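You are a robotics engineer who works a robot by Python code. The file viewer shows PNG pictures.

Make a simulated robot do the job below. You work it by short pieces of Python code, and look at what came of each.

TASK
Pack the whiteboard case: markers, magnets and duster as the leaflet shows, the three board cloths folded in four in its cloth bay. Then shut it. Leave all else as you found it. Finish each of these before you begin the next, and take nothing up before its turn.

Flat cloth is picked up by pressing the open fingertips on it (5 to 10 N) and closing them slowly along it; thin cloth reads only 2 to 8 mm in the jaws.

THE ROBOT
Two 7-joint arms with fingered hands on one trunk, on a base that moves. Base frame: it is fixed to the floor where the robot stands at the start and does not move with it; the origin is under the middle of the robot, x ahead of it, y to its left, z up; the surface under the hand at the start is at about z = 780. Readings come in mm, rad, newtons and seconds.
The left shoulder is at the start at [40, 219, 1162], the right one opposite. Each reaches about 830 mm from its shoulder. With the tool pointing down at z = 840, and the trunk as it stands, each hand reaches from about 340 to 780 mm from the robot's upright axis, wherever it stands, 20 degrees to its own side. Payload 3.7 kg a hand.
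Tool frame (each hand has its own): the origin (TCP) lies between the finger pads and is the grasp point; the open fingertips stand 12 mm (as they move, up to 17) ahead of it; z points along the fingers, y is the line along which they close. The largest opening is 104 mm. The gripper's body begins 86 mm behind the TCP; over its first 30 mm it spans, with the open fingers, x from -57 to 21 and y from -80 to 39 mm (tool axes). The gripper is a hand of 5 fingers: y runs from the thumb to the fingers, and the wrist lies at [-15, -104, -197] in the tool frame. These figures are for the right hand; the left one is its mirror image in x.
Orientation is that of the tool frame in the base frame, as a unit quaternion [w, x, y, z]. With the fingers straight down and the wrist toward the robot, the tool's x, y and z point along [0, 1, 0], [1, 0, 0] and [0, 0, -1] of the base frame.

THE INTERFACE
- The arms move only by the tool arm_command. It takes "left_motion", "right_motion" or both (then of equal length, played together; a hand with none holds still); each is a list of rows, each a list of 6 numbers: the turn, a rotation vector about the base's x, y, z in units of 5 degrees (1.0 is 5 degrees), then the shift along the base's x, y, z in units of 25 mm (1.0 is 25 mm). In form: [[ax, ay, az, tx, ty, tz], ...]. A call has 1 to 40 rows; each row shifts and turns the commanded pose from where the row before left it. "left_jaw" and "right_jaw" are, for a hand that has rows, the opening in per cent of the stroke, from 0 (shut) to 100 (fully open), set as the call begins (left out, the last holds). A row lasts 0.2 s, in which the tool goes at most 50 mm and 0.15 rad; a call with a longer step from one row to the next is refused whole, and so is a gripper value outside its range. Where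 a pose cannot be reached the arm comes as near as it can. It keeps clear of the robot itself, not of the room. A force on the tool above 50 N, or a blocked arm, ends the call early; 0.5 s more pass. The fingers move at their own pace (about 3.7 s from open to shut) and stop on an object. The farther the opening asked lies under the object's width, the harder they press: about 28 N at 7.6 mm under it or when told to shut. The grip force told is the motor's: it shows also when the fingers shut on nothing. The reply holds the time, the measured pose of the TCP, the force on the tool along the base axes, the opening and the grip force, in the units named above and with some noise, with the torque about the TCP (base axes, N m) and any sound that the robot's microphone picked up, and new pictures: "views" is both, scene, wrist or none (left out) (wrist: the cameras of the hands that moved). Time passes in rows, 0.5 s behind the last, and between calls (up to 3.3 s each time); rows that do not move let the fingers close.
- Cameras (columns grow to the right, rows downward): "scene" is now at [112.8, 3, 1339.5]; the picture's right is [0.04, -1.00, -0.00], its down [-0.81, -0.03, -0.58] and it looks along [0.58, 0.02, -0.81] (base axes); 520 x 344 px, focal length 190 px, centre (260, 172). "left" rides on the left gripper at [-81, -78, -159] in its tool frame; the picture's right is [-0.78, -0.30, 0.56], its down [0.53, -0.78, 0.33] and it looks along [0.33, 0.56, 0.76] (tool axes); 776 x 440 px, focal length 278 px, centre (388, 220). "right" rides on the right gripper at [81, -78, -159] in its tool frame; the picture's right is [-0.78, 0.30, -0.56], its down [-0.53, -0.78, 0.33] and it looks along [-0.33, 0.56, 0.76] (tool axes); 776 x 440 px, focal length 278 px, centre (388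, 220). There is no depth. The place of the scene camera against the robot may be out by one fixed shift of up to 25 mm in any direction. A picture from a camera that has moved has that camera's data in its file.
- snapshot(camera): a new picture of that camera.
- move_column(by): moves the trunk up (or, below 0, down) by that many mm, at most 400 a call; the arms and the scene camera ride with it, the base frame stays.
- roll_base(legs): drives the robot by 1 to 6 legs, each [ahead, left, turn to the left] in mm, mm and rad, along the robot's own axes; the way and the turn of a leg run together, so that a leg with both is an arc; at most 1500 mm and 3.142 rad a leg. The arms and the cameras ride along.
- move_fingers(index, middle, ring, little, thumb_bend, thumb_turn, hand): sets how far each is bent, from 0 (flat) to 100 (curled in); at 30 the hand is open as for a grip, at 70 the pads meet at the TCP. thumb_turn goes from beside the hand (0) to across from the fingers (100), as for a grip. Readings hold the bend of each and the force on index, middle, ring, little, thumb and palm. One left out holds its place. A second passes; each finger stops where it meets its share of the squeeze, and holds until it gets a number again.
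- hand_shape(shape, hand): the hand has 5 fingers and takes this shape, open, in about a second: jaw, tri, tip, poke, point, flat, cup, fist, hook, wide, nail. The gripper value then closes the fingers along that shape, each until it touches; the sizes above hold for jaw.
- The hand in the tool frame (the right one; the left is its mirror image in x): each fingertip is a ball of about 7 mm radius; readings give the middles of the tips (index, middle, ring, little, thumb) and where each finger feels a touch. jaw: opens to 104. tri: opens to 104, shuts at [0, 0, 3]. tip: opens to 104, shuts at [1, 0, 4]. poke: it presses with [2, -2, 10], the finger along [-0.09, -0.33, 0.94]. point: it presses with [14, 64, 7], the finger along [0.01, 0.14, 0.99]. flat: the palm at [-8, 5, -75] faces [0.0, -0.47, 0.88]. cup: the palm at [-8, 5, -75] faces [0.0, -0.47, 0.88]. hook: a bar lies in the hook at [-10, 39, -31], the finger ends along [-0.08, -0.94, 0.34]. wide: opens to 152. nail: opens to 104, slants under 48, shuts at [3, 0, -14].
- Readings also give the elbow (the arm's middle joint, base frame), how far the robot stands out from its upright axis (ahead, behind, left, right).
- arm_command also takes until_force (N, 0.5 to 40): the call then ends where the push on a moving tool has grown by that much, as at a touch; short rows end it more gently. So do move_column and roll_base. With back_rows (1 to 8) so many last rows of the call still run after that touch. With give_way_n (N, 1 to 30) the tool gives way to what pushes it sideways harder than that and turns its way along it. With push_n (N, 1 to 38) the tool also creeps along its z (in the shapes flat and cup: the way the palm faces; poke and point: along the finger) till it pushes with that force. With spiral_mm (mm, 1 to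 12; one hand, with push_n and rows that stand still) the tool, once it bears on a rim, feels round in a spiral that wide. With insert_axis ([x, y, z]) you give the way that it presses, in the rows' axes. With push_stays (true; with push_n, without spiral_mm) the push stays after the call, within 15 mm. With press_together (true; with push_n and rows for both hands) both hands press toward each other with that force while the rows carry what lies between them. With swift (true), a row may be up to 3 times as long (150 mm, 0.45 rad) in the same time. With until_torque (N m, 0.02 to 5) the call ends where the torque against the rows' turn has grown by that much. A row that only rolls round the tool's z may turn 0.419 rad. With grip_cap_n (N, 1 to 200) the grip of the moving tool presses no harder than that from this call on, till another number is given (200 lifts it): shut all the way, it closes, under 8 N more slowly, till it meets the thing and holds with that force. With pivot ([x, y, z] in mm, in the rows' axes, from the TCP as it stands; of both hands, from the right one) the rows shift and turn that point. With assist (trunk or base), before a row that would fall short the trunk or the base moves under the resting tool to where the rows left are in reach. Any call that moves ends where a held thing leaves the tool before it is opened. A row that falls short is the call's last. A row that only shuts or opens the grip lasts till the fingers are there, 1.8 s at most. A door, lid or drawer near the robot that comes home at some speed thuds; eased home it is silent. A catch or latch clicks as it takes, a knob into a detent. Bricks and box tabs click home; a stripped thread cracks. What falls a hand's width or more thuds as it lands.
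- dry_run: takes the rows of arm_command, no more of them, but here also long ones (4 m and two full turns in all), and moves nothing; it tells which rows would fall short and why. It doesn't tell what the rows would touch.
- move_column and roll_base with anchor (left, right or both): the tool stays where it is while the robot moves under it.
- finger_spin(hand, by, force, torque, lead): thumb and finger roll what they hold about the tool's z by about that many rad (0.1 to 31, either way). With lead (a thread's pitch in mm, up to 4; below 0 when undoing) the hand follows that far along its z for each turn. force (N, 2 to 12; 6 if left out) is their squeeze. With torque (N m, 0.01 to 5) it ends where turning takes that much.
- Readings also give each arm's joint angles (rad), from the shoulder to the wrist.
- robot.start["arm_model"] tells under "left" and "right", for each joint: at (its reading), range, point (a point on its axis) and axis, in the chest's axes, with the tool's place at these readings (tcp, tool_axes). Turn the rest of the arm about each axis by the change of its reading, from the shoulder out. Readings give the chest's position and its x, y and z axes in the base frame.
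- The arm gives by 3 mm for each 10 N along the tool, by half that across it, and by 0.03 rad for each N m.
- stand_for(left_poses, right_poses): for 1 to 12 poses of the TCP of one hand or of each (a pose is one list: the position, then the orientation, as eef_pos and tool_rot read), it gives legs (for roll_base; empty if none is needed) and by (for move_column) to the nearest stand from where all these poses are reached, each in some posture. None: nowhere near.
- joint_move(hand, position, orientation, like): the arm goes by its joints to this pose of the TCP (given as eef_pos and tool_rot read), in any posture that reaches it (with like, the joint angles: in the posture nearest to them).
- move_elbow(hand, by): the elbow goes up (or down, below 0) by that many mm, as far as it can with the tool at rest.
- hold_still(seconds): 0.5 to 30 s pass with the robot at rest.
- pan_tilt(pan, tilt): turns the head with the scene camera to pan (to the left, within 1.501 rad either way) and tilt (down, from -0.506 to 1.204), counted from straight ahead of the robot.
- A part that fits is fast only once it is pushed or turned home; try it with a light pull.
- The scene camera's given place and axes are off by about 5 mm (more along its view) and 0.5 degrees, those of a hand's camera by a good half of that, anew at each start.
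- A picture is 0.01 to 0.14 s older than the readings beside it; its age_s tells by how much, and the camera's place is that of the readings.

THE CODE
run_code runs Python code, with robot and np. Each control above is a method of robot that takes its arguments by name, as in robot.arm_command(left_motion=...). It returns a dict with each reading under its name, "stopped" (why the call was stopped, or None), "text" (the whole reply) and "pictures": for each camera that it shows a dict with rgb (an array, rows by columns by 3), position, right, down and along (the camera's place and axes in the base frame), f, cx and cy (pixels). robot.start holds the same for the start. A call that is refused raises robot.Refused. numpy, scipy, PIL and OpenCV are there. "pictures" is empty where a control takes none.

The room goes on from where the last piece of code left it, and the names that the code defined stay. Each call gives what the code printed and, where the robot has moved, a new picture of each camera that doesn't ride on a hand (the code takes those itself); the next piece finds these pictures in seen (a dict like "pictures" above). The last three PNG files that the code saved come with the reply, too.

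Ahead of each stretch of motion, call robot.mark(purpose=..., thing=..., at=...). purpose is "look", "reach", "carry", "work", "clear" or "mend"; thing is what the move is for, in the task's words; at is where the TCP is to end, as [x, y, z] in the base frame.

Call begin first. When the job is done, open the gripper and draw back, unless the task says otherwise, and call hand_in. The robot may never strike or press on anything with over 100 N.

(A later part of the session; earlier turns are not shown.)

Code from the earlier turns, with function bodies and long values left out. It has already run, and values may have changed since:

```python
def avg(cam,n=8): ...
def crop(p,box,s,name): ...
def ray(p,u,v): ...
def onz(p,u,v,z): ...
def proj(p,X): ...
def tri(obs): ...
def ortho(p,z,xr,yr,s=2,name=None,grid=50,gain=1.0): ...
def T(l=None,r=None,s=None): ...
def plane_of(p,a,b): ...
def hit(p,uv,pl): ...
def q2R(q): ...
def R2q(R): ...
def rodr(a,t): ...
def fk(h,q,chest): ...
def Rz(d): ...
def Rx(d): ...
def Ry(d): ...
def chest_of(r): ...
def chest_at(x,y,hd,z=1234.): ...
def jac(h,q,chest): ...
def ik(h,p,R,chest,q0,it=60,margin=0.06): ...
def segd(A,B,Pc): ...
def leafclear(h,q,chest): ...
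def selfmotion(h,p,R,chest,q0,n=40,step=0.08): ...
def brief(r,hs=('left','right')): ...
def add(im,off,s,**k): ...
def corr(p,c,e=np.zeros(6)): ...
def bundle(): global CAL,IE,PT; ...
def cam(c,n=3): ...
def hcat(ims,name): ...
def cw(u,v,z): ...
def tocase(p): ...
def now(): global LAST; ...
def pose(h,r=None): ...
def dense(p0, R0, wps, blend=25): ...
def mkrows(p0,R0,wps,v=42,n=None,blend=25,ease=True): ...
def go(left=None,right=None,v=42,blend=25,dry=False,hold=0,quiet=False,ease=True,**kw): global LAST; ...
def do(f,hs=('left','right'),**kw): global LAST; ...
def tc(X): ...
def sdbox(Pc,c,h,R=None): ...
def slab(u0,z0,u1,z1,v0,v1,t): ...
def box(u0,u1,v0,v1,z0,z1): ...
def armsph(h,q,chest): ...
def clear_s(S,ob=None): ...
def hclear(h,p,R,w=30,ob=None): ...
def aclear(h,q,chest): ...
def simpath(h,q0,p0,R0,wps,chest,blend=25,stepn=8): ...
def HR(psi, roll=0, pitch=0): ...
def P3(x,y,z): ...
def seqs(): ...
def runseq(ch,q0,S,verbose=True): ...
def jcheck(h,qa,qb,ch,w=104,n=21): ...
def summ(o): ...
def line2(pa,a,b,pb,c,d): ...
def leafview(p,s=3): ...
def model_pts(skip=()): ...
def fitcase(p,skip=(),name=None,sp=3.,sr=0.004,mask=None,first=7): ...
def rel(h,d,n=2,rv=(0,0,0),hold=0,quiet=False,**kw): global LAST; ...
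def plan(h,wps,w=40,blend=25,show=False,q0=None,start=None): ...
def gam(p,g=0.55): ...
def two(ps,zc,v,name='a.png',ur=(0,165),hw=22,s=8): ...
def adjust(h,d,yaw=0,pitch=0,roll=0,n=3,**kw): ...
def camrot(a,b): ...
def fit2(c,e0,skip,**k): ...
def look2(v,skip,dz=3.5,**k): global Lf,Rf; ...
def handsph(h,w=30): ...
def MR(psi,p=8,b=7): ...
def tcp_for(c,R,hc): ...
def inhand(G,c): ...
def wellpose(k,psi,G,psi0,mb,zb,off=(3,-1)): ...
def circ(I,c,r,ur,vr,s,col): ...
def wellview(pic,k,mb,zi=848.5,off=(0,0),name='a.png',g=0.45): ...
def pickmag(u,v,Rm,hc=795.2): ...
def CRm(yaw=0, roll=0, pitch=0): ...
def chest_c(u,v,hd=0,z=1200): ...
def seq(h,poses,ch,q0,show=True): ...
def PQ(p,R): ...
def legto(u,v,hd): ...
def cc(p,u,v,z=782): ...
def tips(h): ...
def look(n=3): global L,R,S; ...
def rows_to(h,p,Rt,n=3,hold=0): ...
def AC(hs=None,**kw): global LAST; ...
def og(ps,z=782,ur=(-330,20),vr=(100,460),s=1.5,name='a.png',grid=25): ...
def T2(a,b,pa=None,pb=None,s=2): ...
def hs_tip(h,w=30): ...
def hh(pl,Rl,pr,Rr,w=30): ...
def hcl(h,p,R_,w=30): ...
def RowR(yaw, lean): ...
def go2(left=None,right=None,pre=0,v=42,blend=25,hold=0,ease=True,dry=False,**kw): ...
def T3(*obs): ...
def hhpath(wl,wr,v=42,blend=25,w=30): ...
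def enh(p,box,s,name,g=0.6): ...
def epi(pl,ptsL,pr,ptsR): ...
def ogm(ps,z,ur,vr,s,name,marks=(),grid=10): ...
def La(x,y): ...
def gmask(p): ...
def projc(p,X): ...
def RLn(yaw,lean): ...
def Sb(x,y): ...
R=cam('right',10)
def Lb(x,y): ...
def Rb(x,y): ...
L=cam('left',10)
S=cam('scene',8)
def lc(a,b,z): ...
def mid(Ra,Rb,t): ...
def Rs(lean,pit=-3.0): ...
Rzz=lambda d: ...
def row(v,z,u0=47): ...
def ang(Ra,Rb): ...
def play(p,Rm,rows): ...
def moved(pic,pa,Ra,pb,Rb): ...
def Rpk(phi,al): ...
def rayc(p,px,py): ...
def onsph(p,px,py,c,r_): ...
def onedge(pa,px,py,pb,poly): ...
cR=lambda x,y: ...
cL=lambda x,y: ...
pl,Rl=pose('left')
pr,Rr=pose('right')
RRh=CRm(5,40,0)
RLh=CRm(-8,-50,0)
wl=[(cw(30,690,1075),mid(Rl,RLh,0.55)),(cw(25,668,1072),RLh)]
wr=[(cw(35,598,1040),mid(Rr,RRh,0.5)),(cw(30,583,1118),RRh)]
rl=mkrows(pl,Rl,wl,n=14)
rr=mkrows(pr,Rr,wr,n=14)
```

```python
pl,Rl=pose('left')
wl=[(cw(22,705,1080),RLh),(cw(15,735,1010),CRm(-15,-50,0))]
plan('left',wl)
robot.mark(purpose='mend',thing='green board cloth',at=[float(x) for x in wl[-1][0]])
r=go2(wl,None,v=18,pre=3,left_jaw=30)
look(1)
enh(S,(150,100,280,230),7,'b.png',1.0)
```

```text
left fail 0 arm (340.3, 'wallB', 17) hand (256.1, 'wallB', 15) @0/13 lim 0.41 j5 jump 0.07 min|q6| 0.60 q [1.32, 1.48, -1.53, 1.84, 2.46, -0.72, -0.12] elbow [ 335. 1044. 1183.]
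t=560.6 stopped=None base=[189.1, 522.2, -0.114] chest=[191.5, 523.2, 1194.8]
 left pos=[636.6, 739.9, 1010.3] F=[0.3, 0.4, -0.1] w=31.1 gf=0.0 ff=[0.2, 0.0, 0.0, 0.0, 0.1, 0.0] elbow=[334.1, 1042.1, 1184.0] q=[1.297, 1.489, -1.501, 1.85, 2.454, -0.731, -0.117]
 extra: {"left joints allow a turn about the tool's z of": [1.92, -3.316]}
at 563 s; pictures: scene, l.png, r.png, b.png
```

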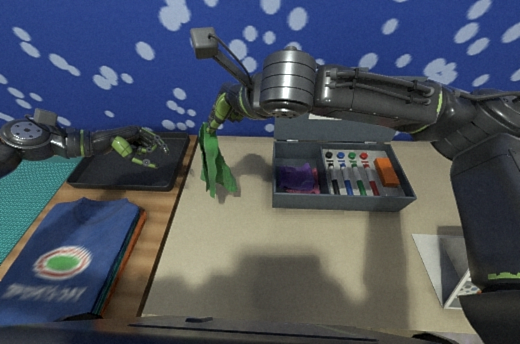

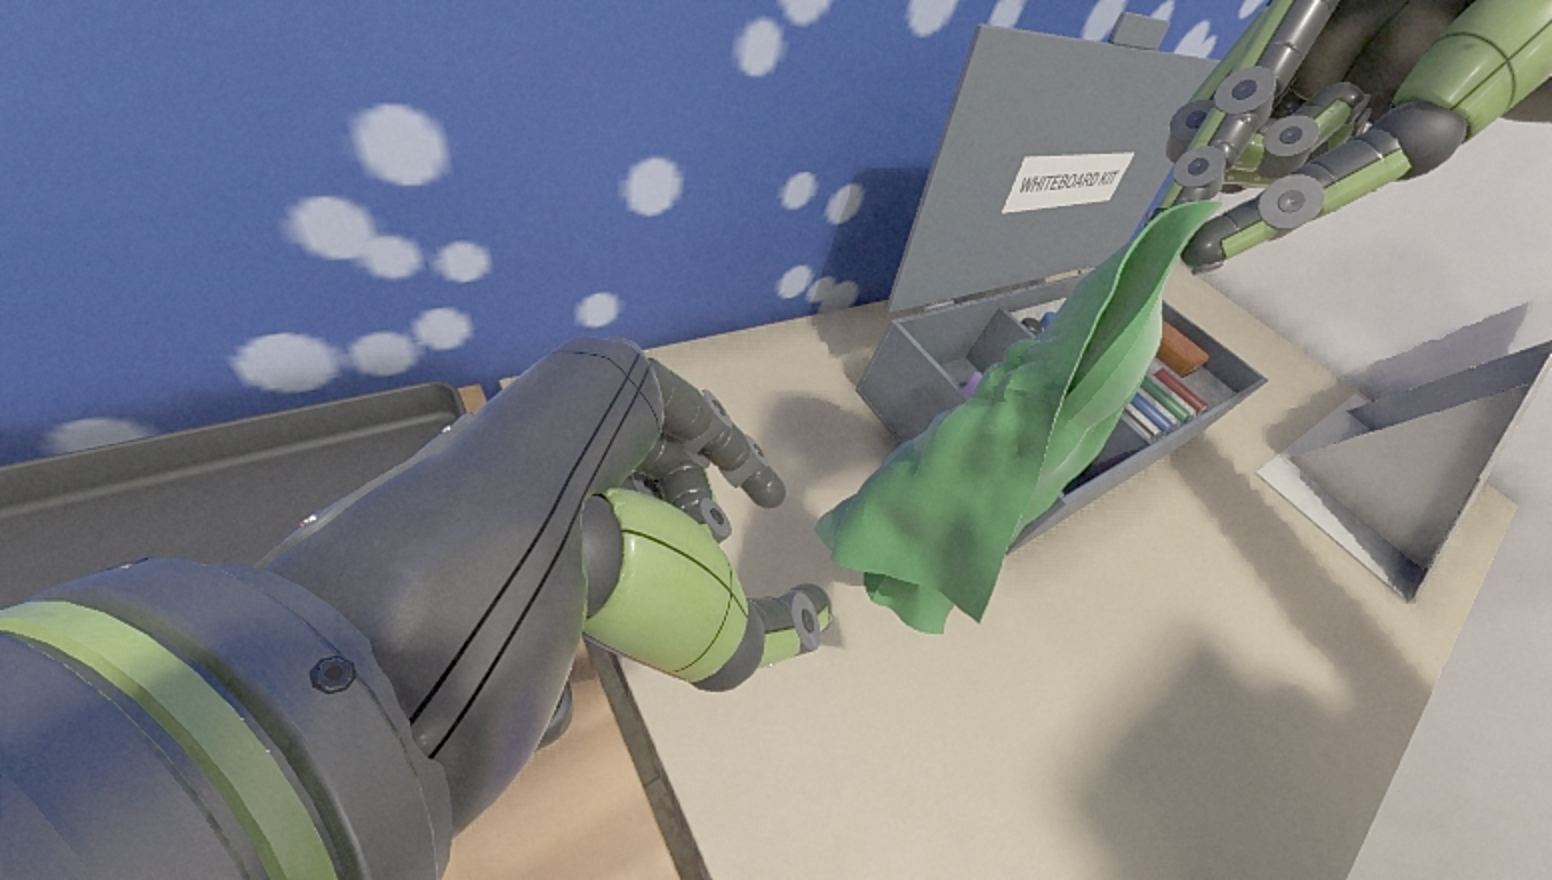

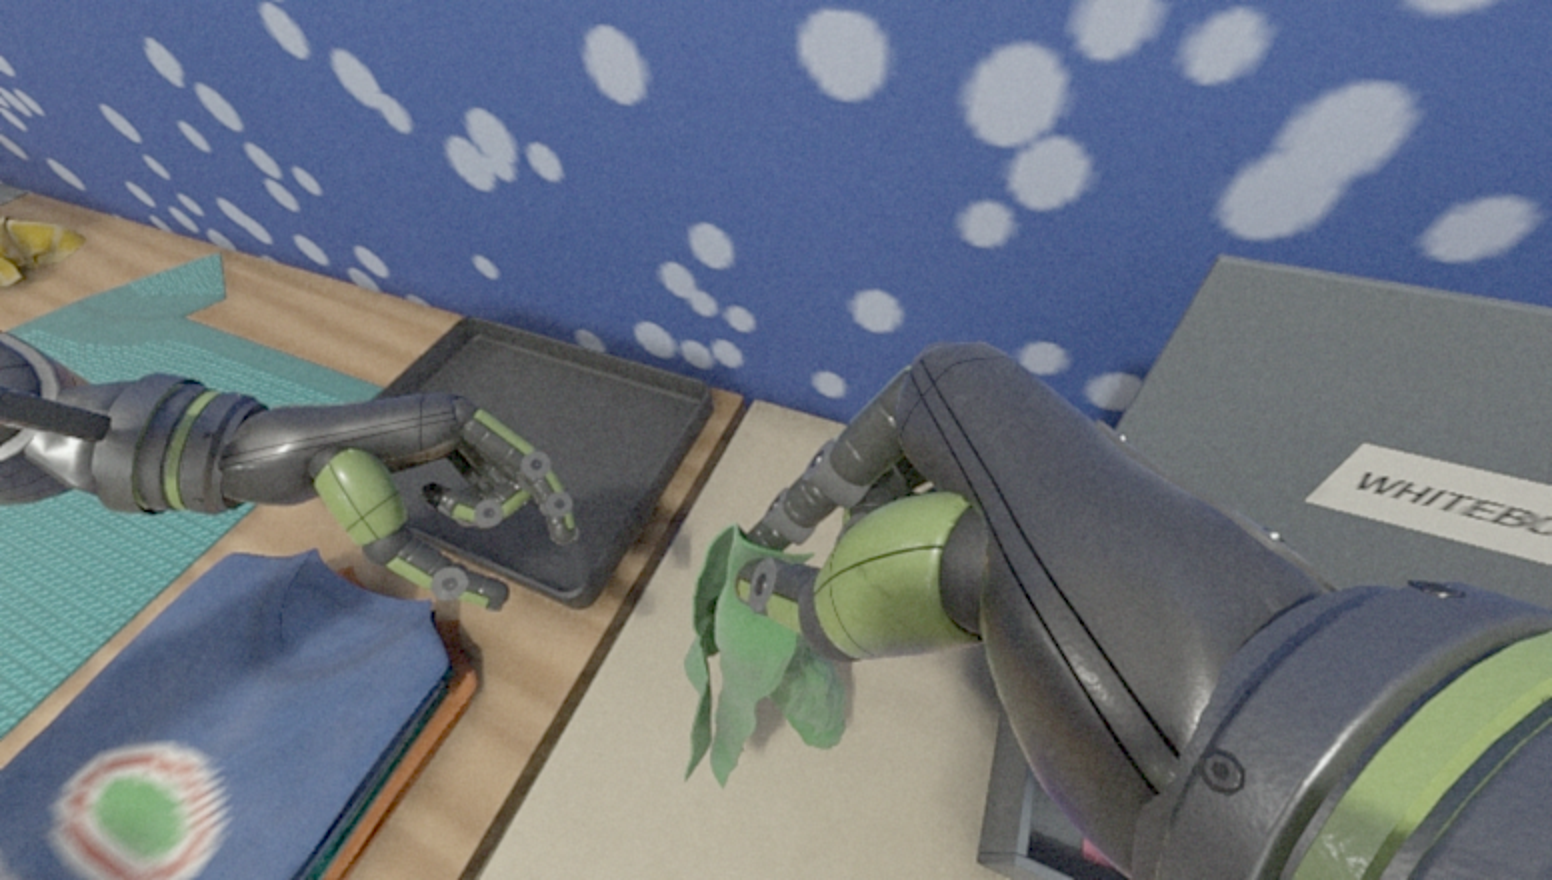

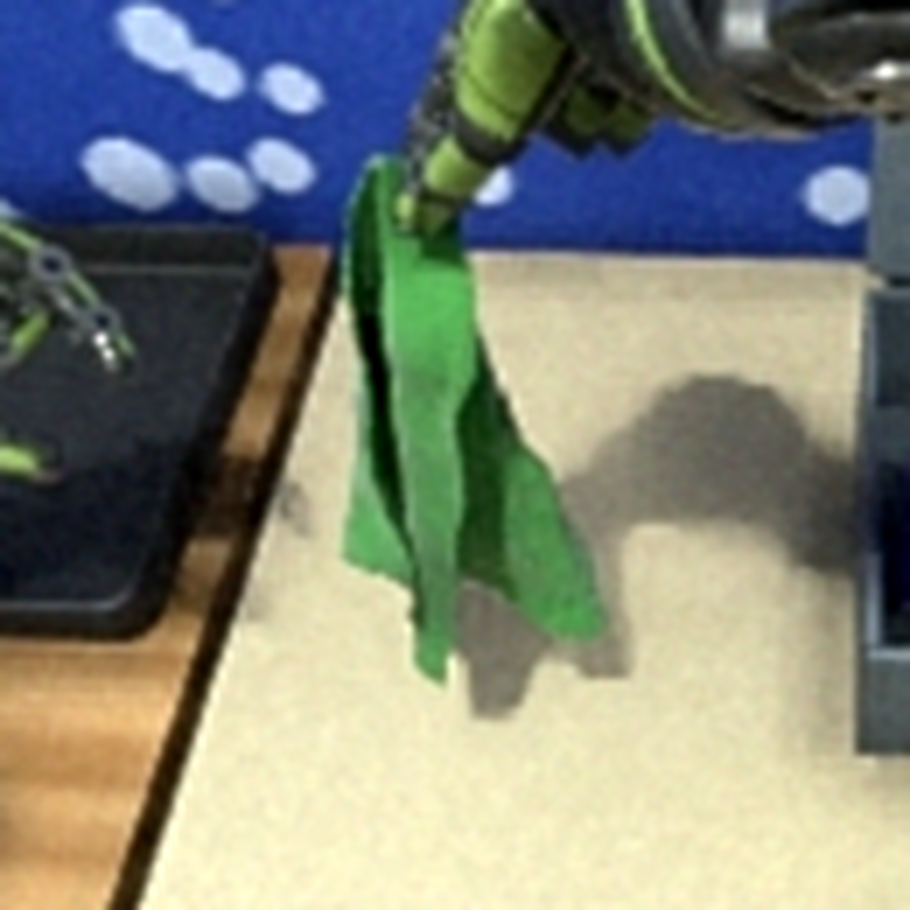

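```python
look(1)
enh(L,(390,170,570,330),7,'a.png',0.9)
enh(R,(320,270,440,410),8,'b.png',0.9)
print(tc(L['position']),tc(R['position']))
tl=tips('left');print([np.round(projc(R,cw(*t)),1) for t in tl[[0,4]]])
print(T3((L,490,311),(R,343,390)))
```

```text
[ -40.2  823.  1175.5] [ -45.6  540.7 1291.9]
[array([282.7, 270.9]), array([247.7, 302.4])]
(array([-41.6, 621.7, 931.6]), [0.1, 0.1])
at 565 s; pictures: r.png, a.png, b.png
```

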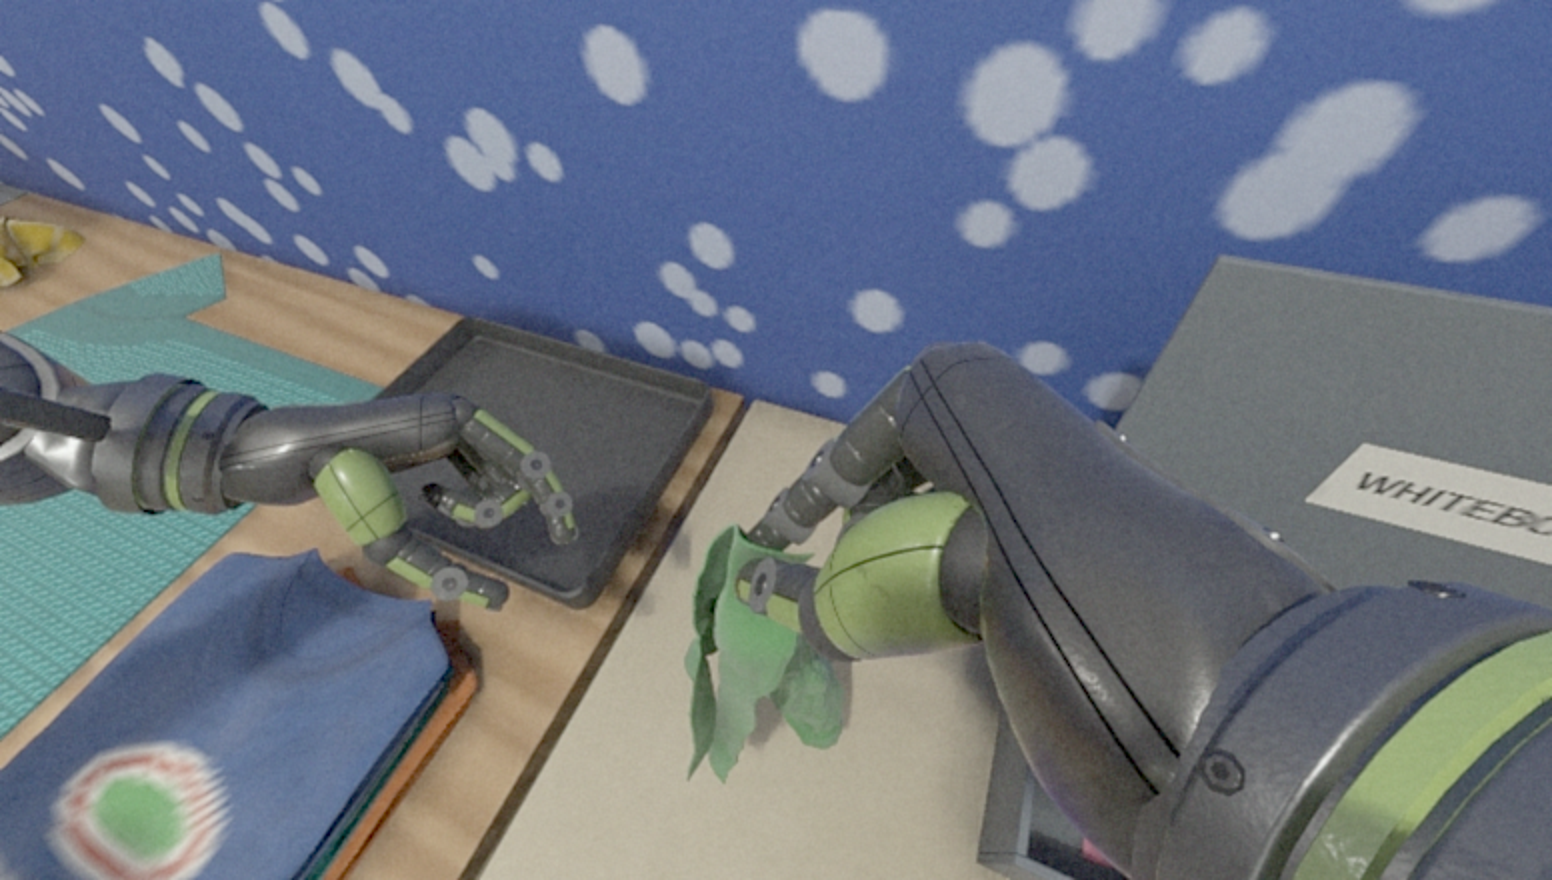

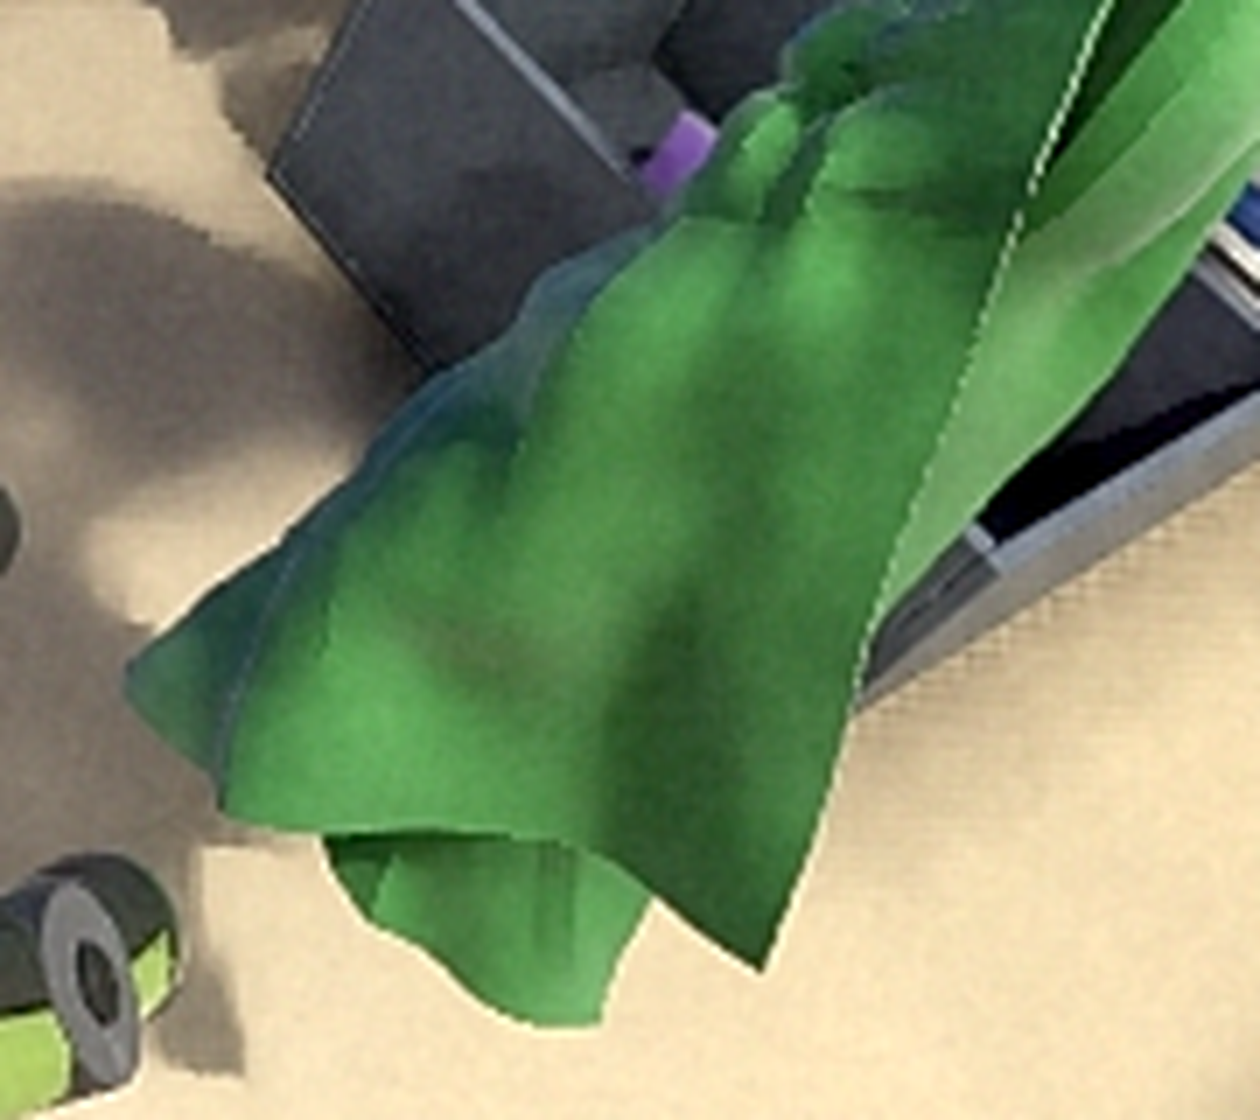

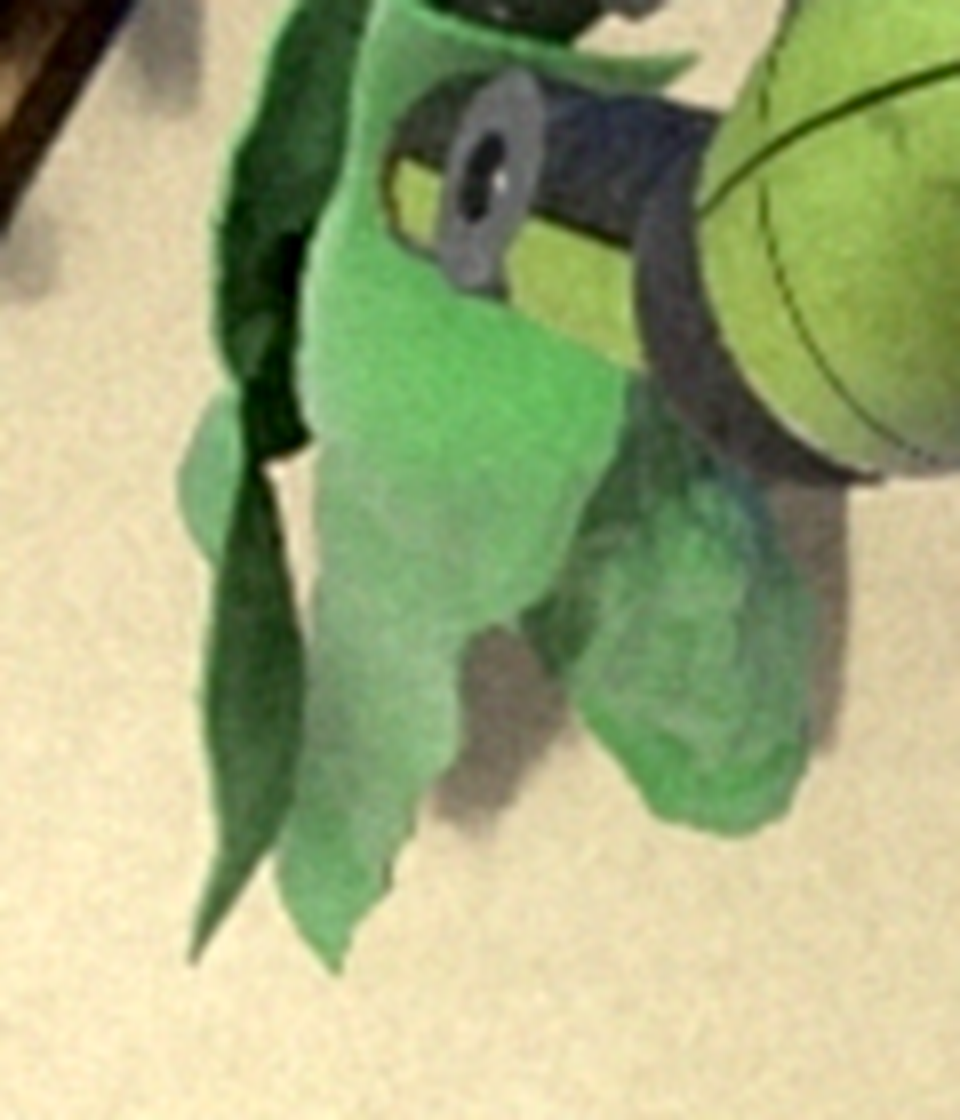

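```python
pl,Rl=pose('left');pr,Rr=pose('right')
print('B',T3((L,498.9,308.7),(R,344.3,390.6)))
Ac=(tips('right')[0]+tips('right')[4])/2
B0=np.array([-43,619,935.])
for dR,An_ in ((-30,(70,590,1125)),(-45,(60,590,1125)),(-60,(50,580,1125))):
    Q_=Rzz(dR);An_=np.array(An_,float)
    Rr2=Q_@Rr;pr2=cw(*An_)+Q_@(pr-cw(*Ac));Bn=An_+Q_@(B0-Ac)
    print('turn',dR,Bn)
    plan('right',[(pr2,Rr2)])
    for ro in (-55,-70):
        Rg=CRm(80+dR,ro,0);G_=cw(*Bn)+10*Rg[:,2]+[0,0,14]
        plan('left',[(G_-60*Rg[:,2],Rg),(G_,Rg)]);print(hh(G_,Rg,pr2,Rr2,w=30))
```

```text
B (array([-43.1, 618.2, 940.6]), [1.4, 1.4])
turn -30 [ 26.1 653.7 944.9]
right fail 0 arm (162.9, 'leaf', 7) hand (200.5, 'lid', 15) @18/19 lim 0.41 j6 jump 0.03 min|q6| 1.17 q [1.64, 0.16, -1.39, 1.89, 0.79, -1.59, 2.33] elbow [ 513.  234. 1221.]
left fail 14 arm (304.9, 'front', 19) hand (204.0, 'lwall', 13) @44/45 lim 0.01 j4 jump 0.22 min|q6| 0.23 q [1.34, 1.05, -2.0, 2.45, -0.12, -1.43, 2.99] elbow [ 450.  983. 1147.]
(94.6, 22, 11)
left fail 7 arm (296.8, 'lwall', 17) hand (204.2, 'lwall', 13) @46/47 lim 0.01 j4 jump 0.26 min|q6| 0.01 q [0.48, 1.09, -1.23, 2.39, 2.61, 1.21, -0.21] elbow [ 365.  999. 1053.]
(139.6, 22, 11)
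turn -45 [ 34.1 662.9 944.9]
right fail 0 arm (162.9, 'leaf', 7) hand (213.9, 'lid', 9) @0/27 lim 0.15 j6 jump 0.04 min|q6| 1.17 q [1.66, 0.02, -1.41, 1.84, 0.79, -1.86, 2.57] elbow [ 519.  279. 1229.]
left fail 0 arm (337.7, 'front', 19) hand (215.7, 'lwall', 13) @35/37 lim 0.05 j4 jump 0.24 min|q6| 0.21 q [1.2, 1.28, -1.79, 2.37, -0.13, -0.91, 2.77] elbow [ 389. 1021. 1150.]
(94.6, 22, 11)
left fail 0 arm (334.0, 'lwall', 19) hand (215.6, 'lwall', 13) @37/39 lim 0.01 j3 jump 0.27 min|q6| 0.00 q [1.65, 1.15, -2.49, 2.29, 2.45, 1.0, 0.35] elbow [ 427. 1004. 1189.]
(139.6, 22, 11)
turn -60 [ 43.9 657.1 944.9]
right fail 0 arm (162.9, 'leaf', 7) hand (213.9, 'lid', 9) @0/36 lim 0.01 j6 jump 0.04 min|q6| 1.17 q [1.78, -0.08, -1.5, 1.77, 0.95, -2.0, 2.86] elbow [ 514.  313. 1262.]
left fail 0 arm (339.6, 'wallB', 17) hand (215.0, 'lwall', 13) @27/28 lim 0.24 j4 jump 0.26 min|q6| 0.20 q [1.06, 1.33, -1.56, 2.23, 0.05, -0.48, 2.47] elbow [ 370. 1029. 1148.]
(94.6, 22, 11)
left fail 2 arm (339.6, 'wallB', 17) hand (214.7, 'lwall', 13) @30/31 lim 0.01 j5 jump 0.59 min|q6| 0.01 q [0.21, 1.23, -0.73, 2.14, 2.85, 0.25, -0.43] elbow [ 325. 1025. 1082.]
(139.6, 22, 11)
at 565 s; pictures: none, as the robot has not moved
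```

```python
import io,contextlib,re
def q_plan(h,wps):
    f=io.StringIO()
    with contextlib.redirect_stdout(f): plan(h,wps)
    s=f.getvalue();m=re.search(r"fail (\d+) arm \(([-\d.]+).*hand \(([-\d.]+).*lim ([-\d.]+) (j\d) jump ([\d.]+) min\|q6\| ([\d.]+) q (\[.*?\])",s)
    return int(m[1]),float(m[2]),float(m[3]),float(m[4]),m[5],float(m[6]),float(m[7]),m[8]
for dR,An_,dro in ((-45,(80,545,1090),0),(-55,(80,545,1090),0),(-55,(80,545,1090),-20),(-70,(80,545,1090),-25),(-70,(60,540,1090),-40),(-85,(60,540,1090),-40)):
    Q_=Rzz(dR);An_=np.array(An_,float)
    Rr2=Q_@CRm(5,40+dro,0);pr2=cw(*An_)-4*Rr2[:,2];Bn=An_+Q_@(B0-Ac)
    print('turn',dR,dro,Bn,q_plan('right',[(pr2,Rr2)]))
    for ro,pi in ((-45,0),(-55,0),(-50,-15)):
        Rg=CRm(78+dR,ro,pi);G_=cw(*Bn)+10*Rg[:,2]+[0,0,14]
        print('    ',ro,pi,q_plan('left',[(G_-60*Rg[:,2],Rg),(G_,Rg)]),hh(G_,Rg,pr2,Rr2,w=30)[0])
```

```text
turn -45 0 [ 54.1 617.9 909.9] (0, 162.9, 176.8, 0.21, 'j6', 0.04, 1.17, '[1.57, 0.17, -1.44, 1.95, 0.7, -1.8, 2.55]')
     -45 0 (0, 275.4, 164.1, 0.11, 'j4', 0.18, 0.33, '[1.03, 1.04, -1.56, 2.27, 0.09, -1.09, 2.46]') 63.3
     -55 0 (0, 281.0, 163.3, 0.14, 'j4', 0.28, 0.2, '[0.88, 1.08, -1.49, 2.25, -0.15, -0.94, 2.65]') 93.8
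     -50 -15 (0, 305.6, 168.1, 0.3, 'j4', 0.17, 0.33, '[1.05, 1.15, -1.53, 2.16, 0.36, -0.64, 2.29]') 86.0
turn -55 0 [ 67.2 621.3 909.9] (0, 162.9, 184.3, 0.06, 'j6', 0.04, 1.17, '[1.58, 0.07, -1.45, 1.87, 0.71, -1.95, 2.68]')
     -45 0 (0, 290.5, 170.8, 0.24, 'j4', 0.18, 0.34, '[1.03, 1.1, -1.52, 2.18, 0.2, -0.8, 2.27]') 63.3
     -55 0 (0, 296.4, 169.8, 0.28, 'j4', 0.31, 0.18, '[0.8, 1.12, -1.33, 2.14, -0.0, -0.63, 2.43]') 93.8
     -50 -15 (0, 317.3, 175.5, 0.41, 'j5', 0.16, 0.34, '[1.16, 1.15, -1.6, 2.02, 0.73, -0.42, 1.88]') 86.0
turn -55 -20 [ 67.2 621.3 909.9] (0, 162.9, 181.8, 0.04, 'j6', 0.03, 1.17, '[1.72, -0.03, -1.47, 1.58, 1.05, -1.96, 2.45]')
     -45 0 (0, 290.5, 170.8, 0.24, 'j4', 0.18, 0.34, '[1.03, 1.1, -1.52, 2.18, 0.2, -0.8, 2.27]') 65.9
     -55 0 (0, 296.4, 169.8, 0.28, 'j4', 0.31, 0.18, '[0.8, 1.12, -1.33, 2.14, -0.0, -0.63, 2.43]') 95.6
     -50 -15 (0, 317.3, 175.5, 0.41, 'j5', 0.16, 0.34, '[1.16, 1.15, -1.6, 2.02, 0.73, -0.42, 1.88]') 82.8
turn -70 -25 [ 87.3 622.  909.9] (0, 162.9, 186.6, 0.01, 'j6', 0.03, 1.17, '[1.84, -0.16, -1.6, 1.33, 1.29, -2.0, 2.59]')
     -45 0 (0, 308.5, 177.5, 0.41, 'j5', 0.19, 0.33, '[1.13, 1.11, -1.55, 1.99, 0.61, -0.44, 1.78]') 66.7
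     -55 0 (0, 313.3, 176.5, 0.41, 'j5', 0.54, 0.08, '[0.89, 1.12, -1.34, 1.93, 0.63, -0.26, 1.75]') 96.1
     -50 -15 (0, 270.0, 173.8, 0.41, 'j5', 0.06, 0.31, '[1.37, 1.06, -1.81, 1.77, 1.88, -0.31, 0.67]') 82.0
turn -70 -40 [ 67.3 617.  909.9] (0, 162.9, 198.8, 0.01, 'j6', 0.03, 1.17, '[1.95, -0.25, -1.74, 1.13, 1.59, -2.0, 2.39]')
     -45 0 (0, 308.8, 172.6, 0.4, 'j4', 0.2, 0.33, '[1.09, 1.13, -1.53, 2.06, 0.52, -0.48, 1.86]') 69.4
     -55 0 (0, 313.7, 171.6, 0.41, 'j5', 0.46, 0.1, '[0.83, 1.14, -1.3, 2.01, 0.5, -0.29, 1.86]') 97.6
     -50 -15 (0, 288.0, 169.0, 0.41, 'j5', 0.08, 0.28, '[1.39, 1.09, -1.84, 1.86, 1.73, -0.28, 0.82]') 79.7
turn -85 -40 [ 87.  612.5 909.9] (0, 162.9, 180.0, 0.01, 'j6', 0.04, 1.17, '[2.01, -0.35, -1.9, 0.94, 1.83, -2.0, 2.52]')
     -45 0 (0, 277.9, 164.0, 0.41, 'j5', 0.07, 0.22, '[1.4, 1.05, -1.85, 1.83, 1.53, -0.22, 0.85]') 69.4
     -55 0 (0, 289.1, 164.3, 0.41, 'j5', 0.03, 0.2, '[1.21, 1.07, -1.68, 1.76, 2.33, -0.2, 0.06]') 97.6
     -50 -15 (0, 223.1, 158.8, 0.41, 'j5', 0.04, 0.6, '[1.27, 0.97, -1.63, 1.58, 2.25, -0.6, 0.14]') 79.7
at 565 s; pictures: none, as the robot has not moved
```

```python
Q_=Rzz(-45);An_=np.array([80,548,1103.])
Rr2=Q_@Rr;pr2=cw(*An_)-4*Rr2[:,2];Bn=An_+Q_@(B0-Ac)
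Rg=CRm(30,-50,-15);G_=cw(*Bn)+10*Rg[:,2]+[0,0,14]
wl=[(G_-72*Rg[:,2],Rg)];wr=[(pr2,Rr2)]
plan('left',wl+[(G_,Rg)]);plan('right',wr);print(hhpath(wl,wr),Bn,tc(wl[0][0]))
robot.mark(purpose='mend',thing='green board cloth',at=[float(x) for x in wl[-1][0]])
r=go2(wl,wr,v=16)
look(1)
print(np.round(projc(L,cw(*Bn))),np.round(projc(R,cw(*Bn))))
enh(S,(170,100,300,230),7,'b.png',1.0)
```

```text
left fail 0 arm (317.5, 'lwall', 19) hand (175.7, 'lwall', 13) @28/29 lim 0.32 j4 jump 0.14 min|q6| 0.37 q [1.12, 1.18, -1.55, 2.16, 0.49, -0.58, 2.18] elbow [ 411. 1006. 1133.]
right fail 0 arm (162.9, 'leaf', 7) hand (180.0, 'lid', 15) @26/27 lim 0.20 j6 jump 0.03 min|q6| 1.17 q [1.61, 0.16, -1.43, 1.93, 0.74, -1.8, 2.54] elbow [ 514.  236. 1210.]
[153.5, 155.6, 154.1, 153.1, 152.4, 151.1, 148.7, 144.7] [ 54.1 620.9 922.9] [ 45.1 668.6 975.4]
t=568.7 stopped=None base=[189.2, 522.2, -0.114] chest=[191.6, 523.2, 1194.0]
 left pos=[659.6, 671.7, 976.1] F=[0.2, 0.5, -0.3] w=31.1 gf=0.0 ff=[0.1, 0.1, 0.0, 0.1, 0.0, 0.0] elbow=[361.0, 1032.9, 1174.9] q=[1.33, 1.395, -1.648, 2.211, 0.834, -0.487, 1.894]
 right pos=[678.6, 546.0, 1106.4] F=[-1.2, 0.8, 0.7] w=0.0 gf=4.9 ff=[0.0, 0.1, 0.0, 0.0, 0.0, 0.1] elbow=[515.0, 234.0, 1208.9] q=[1.607, 0.154, -1.421, 1.932, 0.738, -1.815, 2.536]
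 extra: {"left joints allow a turn about the tool's z of": [6.283, -2.793], "right joints allow a turn about the tool's z of": [0.698, -6.283]}
[424. 290.] [345. 390.]
at 570 s; pictures: scene, l.png, r.png, b.png
```

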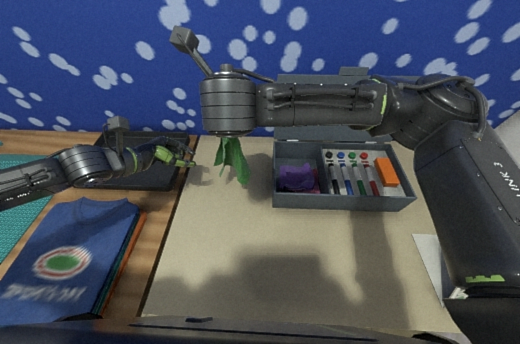

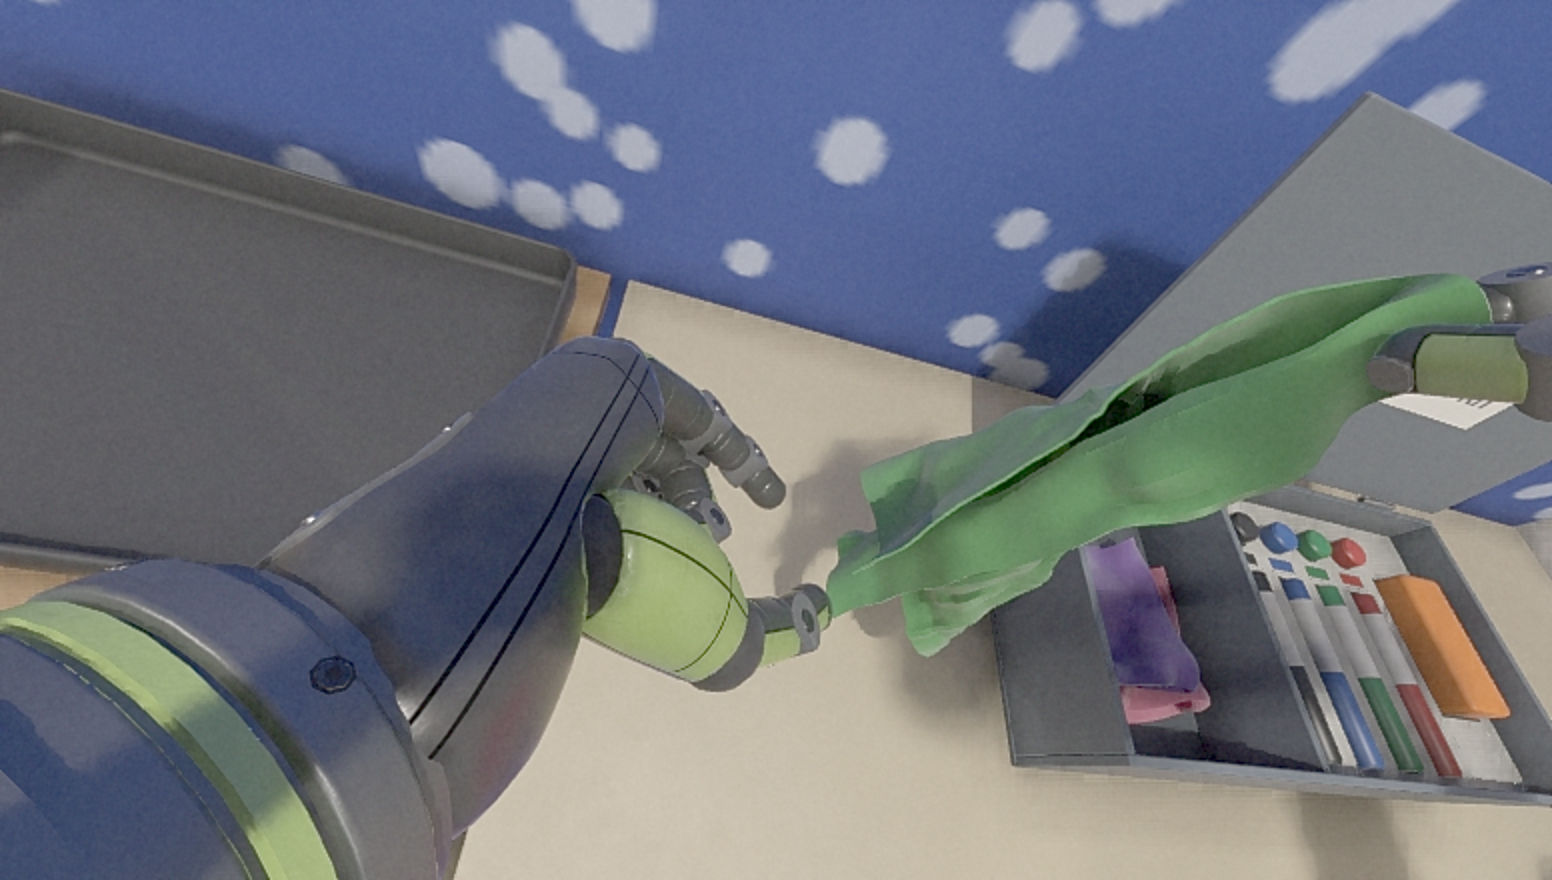

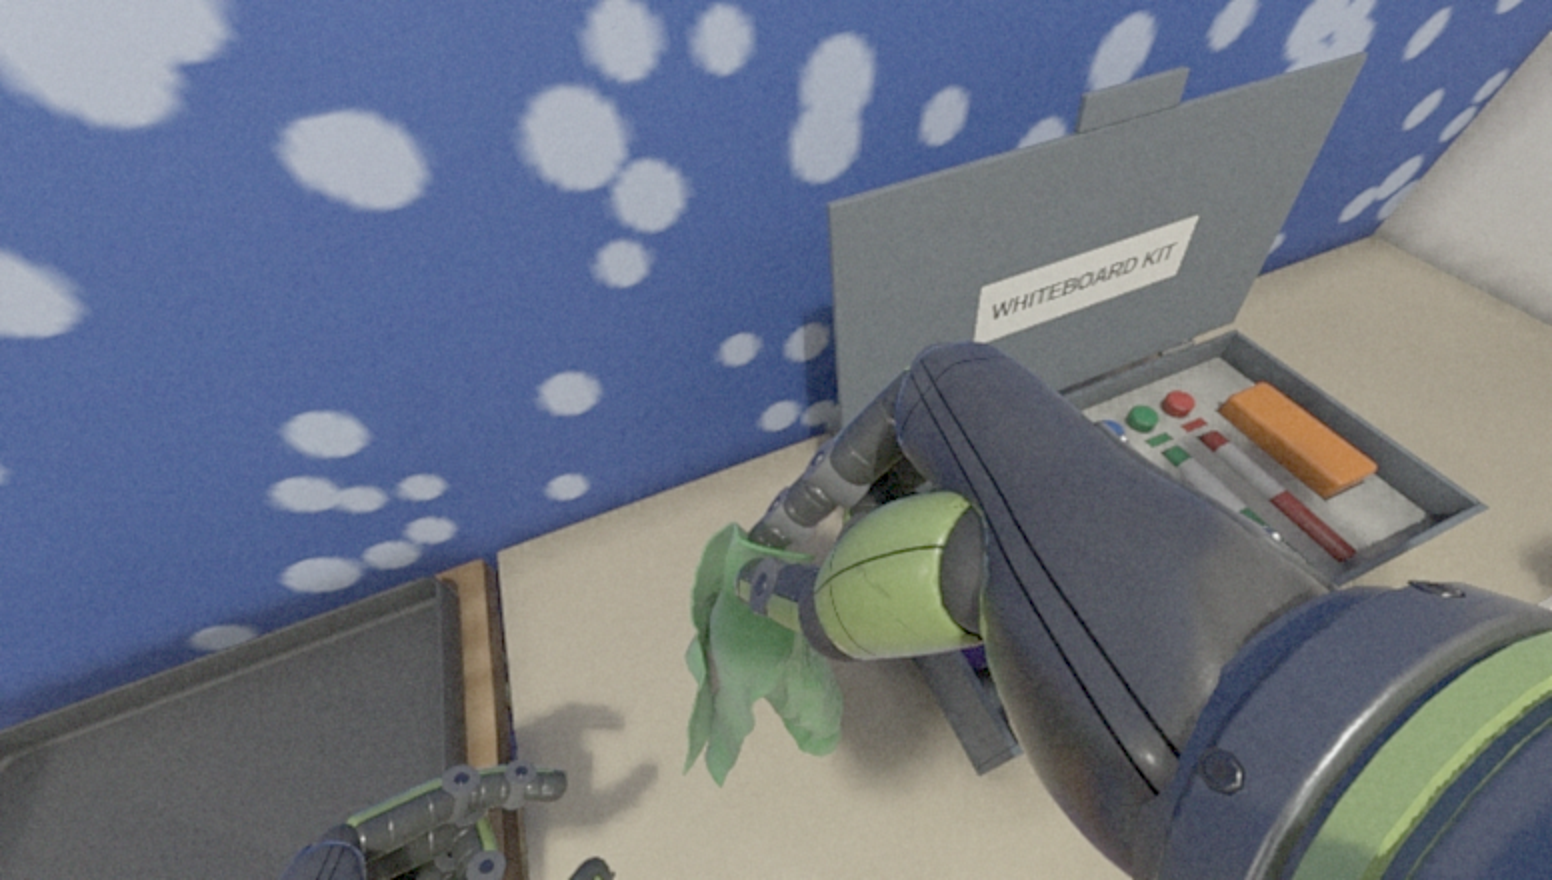

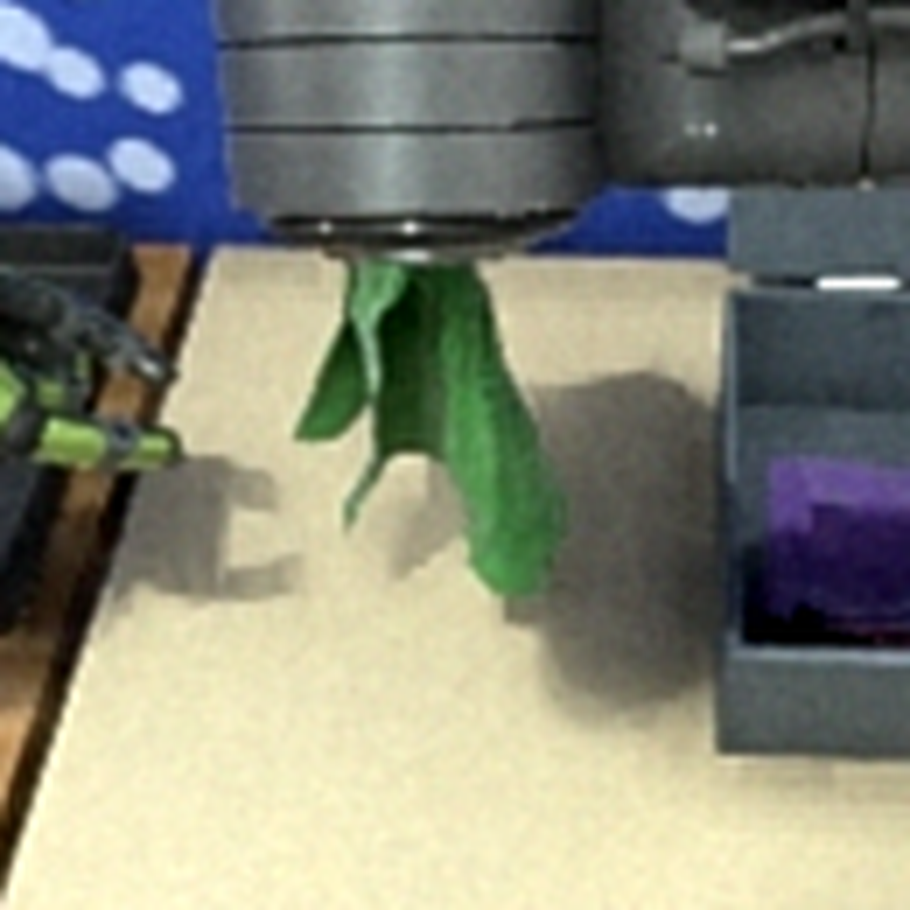

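```python
look(1)
enh(L,(370,200,520,340),8,'a.png',0.9)
enh(R,(250,310,400,440),8,'b.png',0.9)
enh(S,(180,130,260,190),15,'c.png',1.0)
tl=tips('left');print(tl[[0,4]])
for p_ in (L,R,S): print([np.round(projc(p_,cw(*t)),1) for t in tl[[0,4]]])
```

```text
[[ 67.4 673.3 970.4]
 [ 22.6 660.1 978. ]]
[array([385.5, 245.1]), array([404. , 306.2])]
[array([280.7, 393.8]), array([301. , 441.9])]
[array([192.8, 152.9]), array([192.7, 163.4])]
at 570 s; pictures: a.png, b.png, c.png
```

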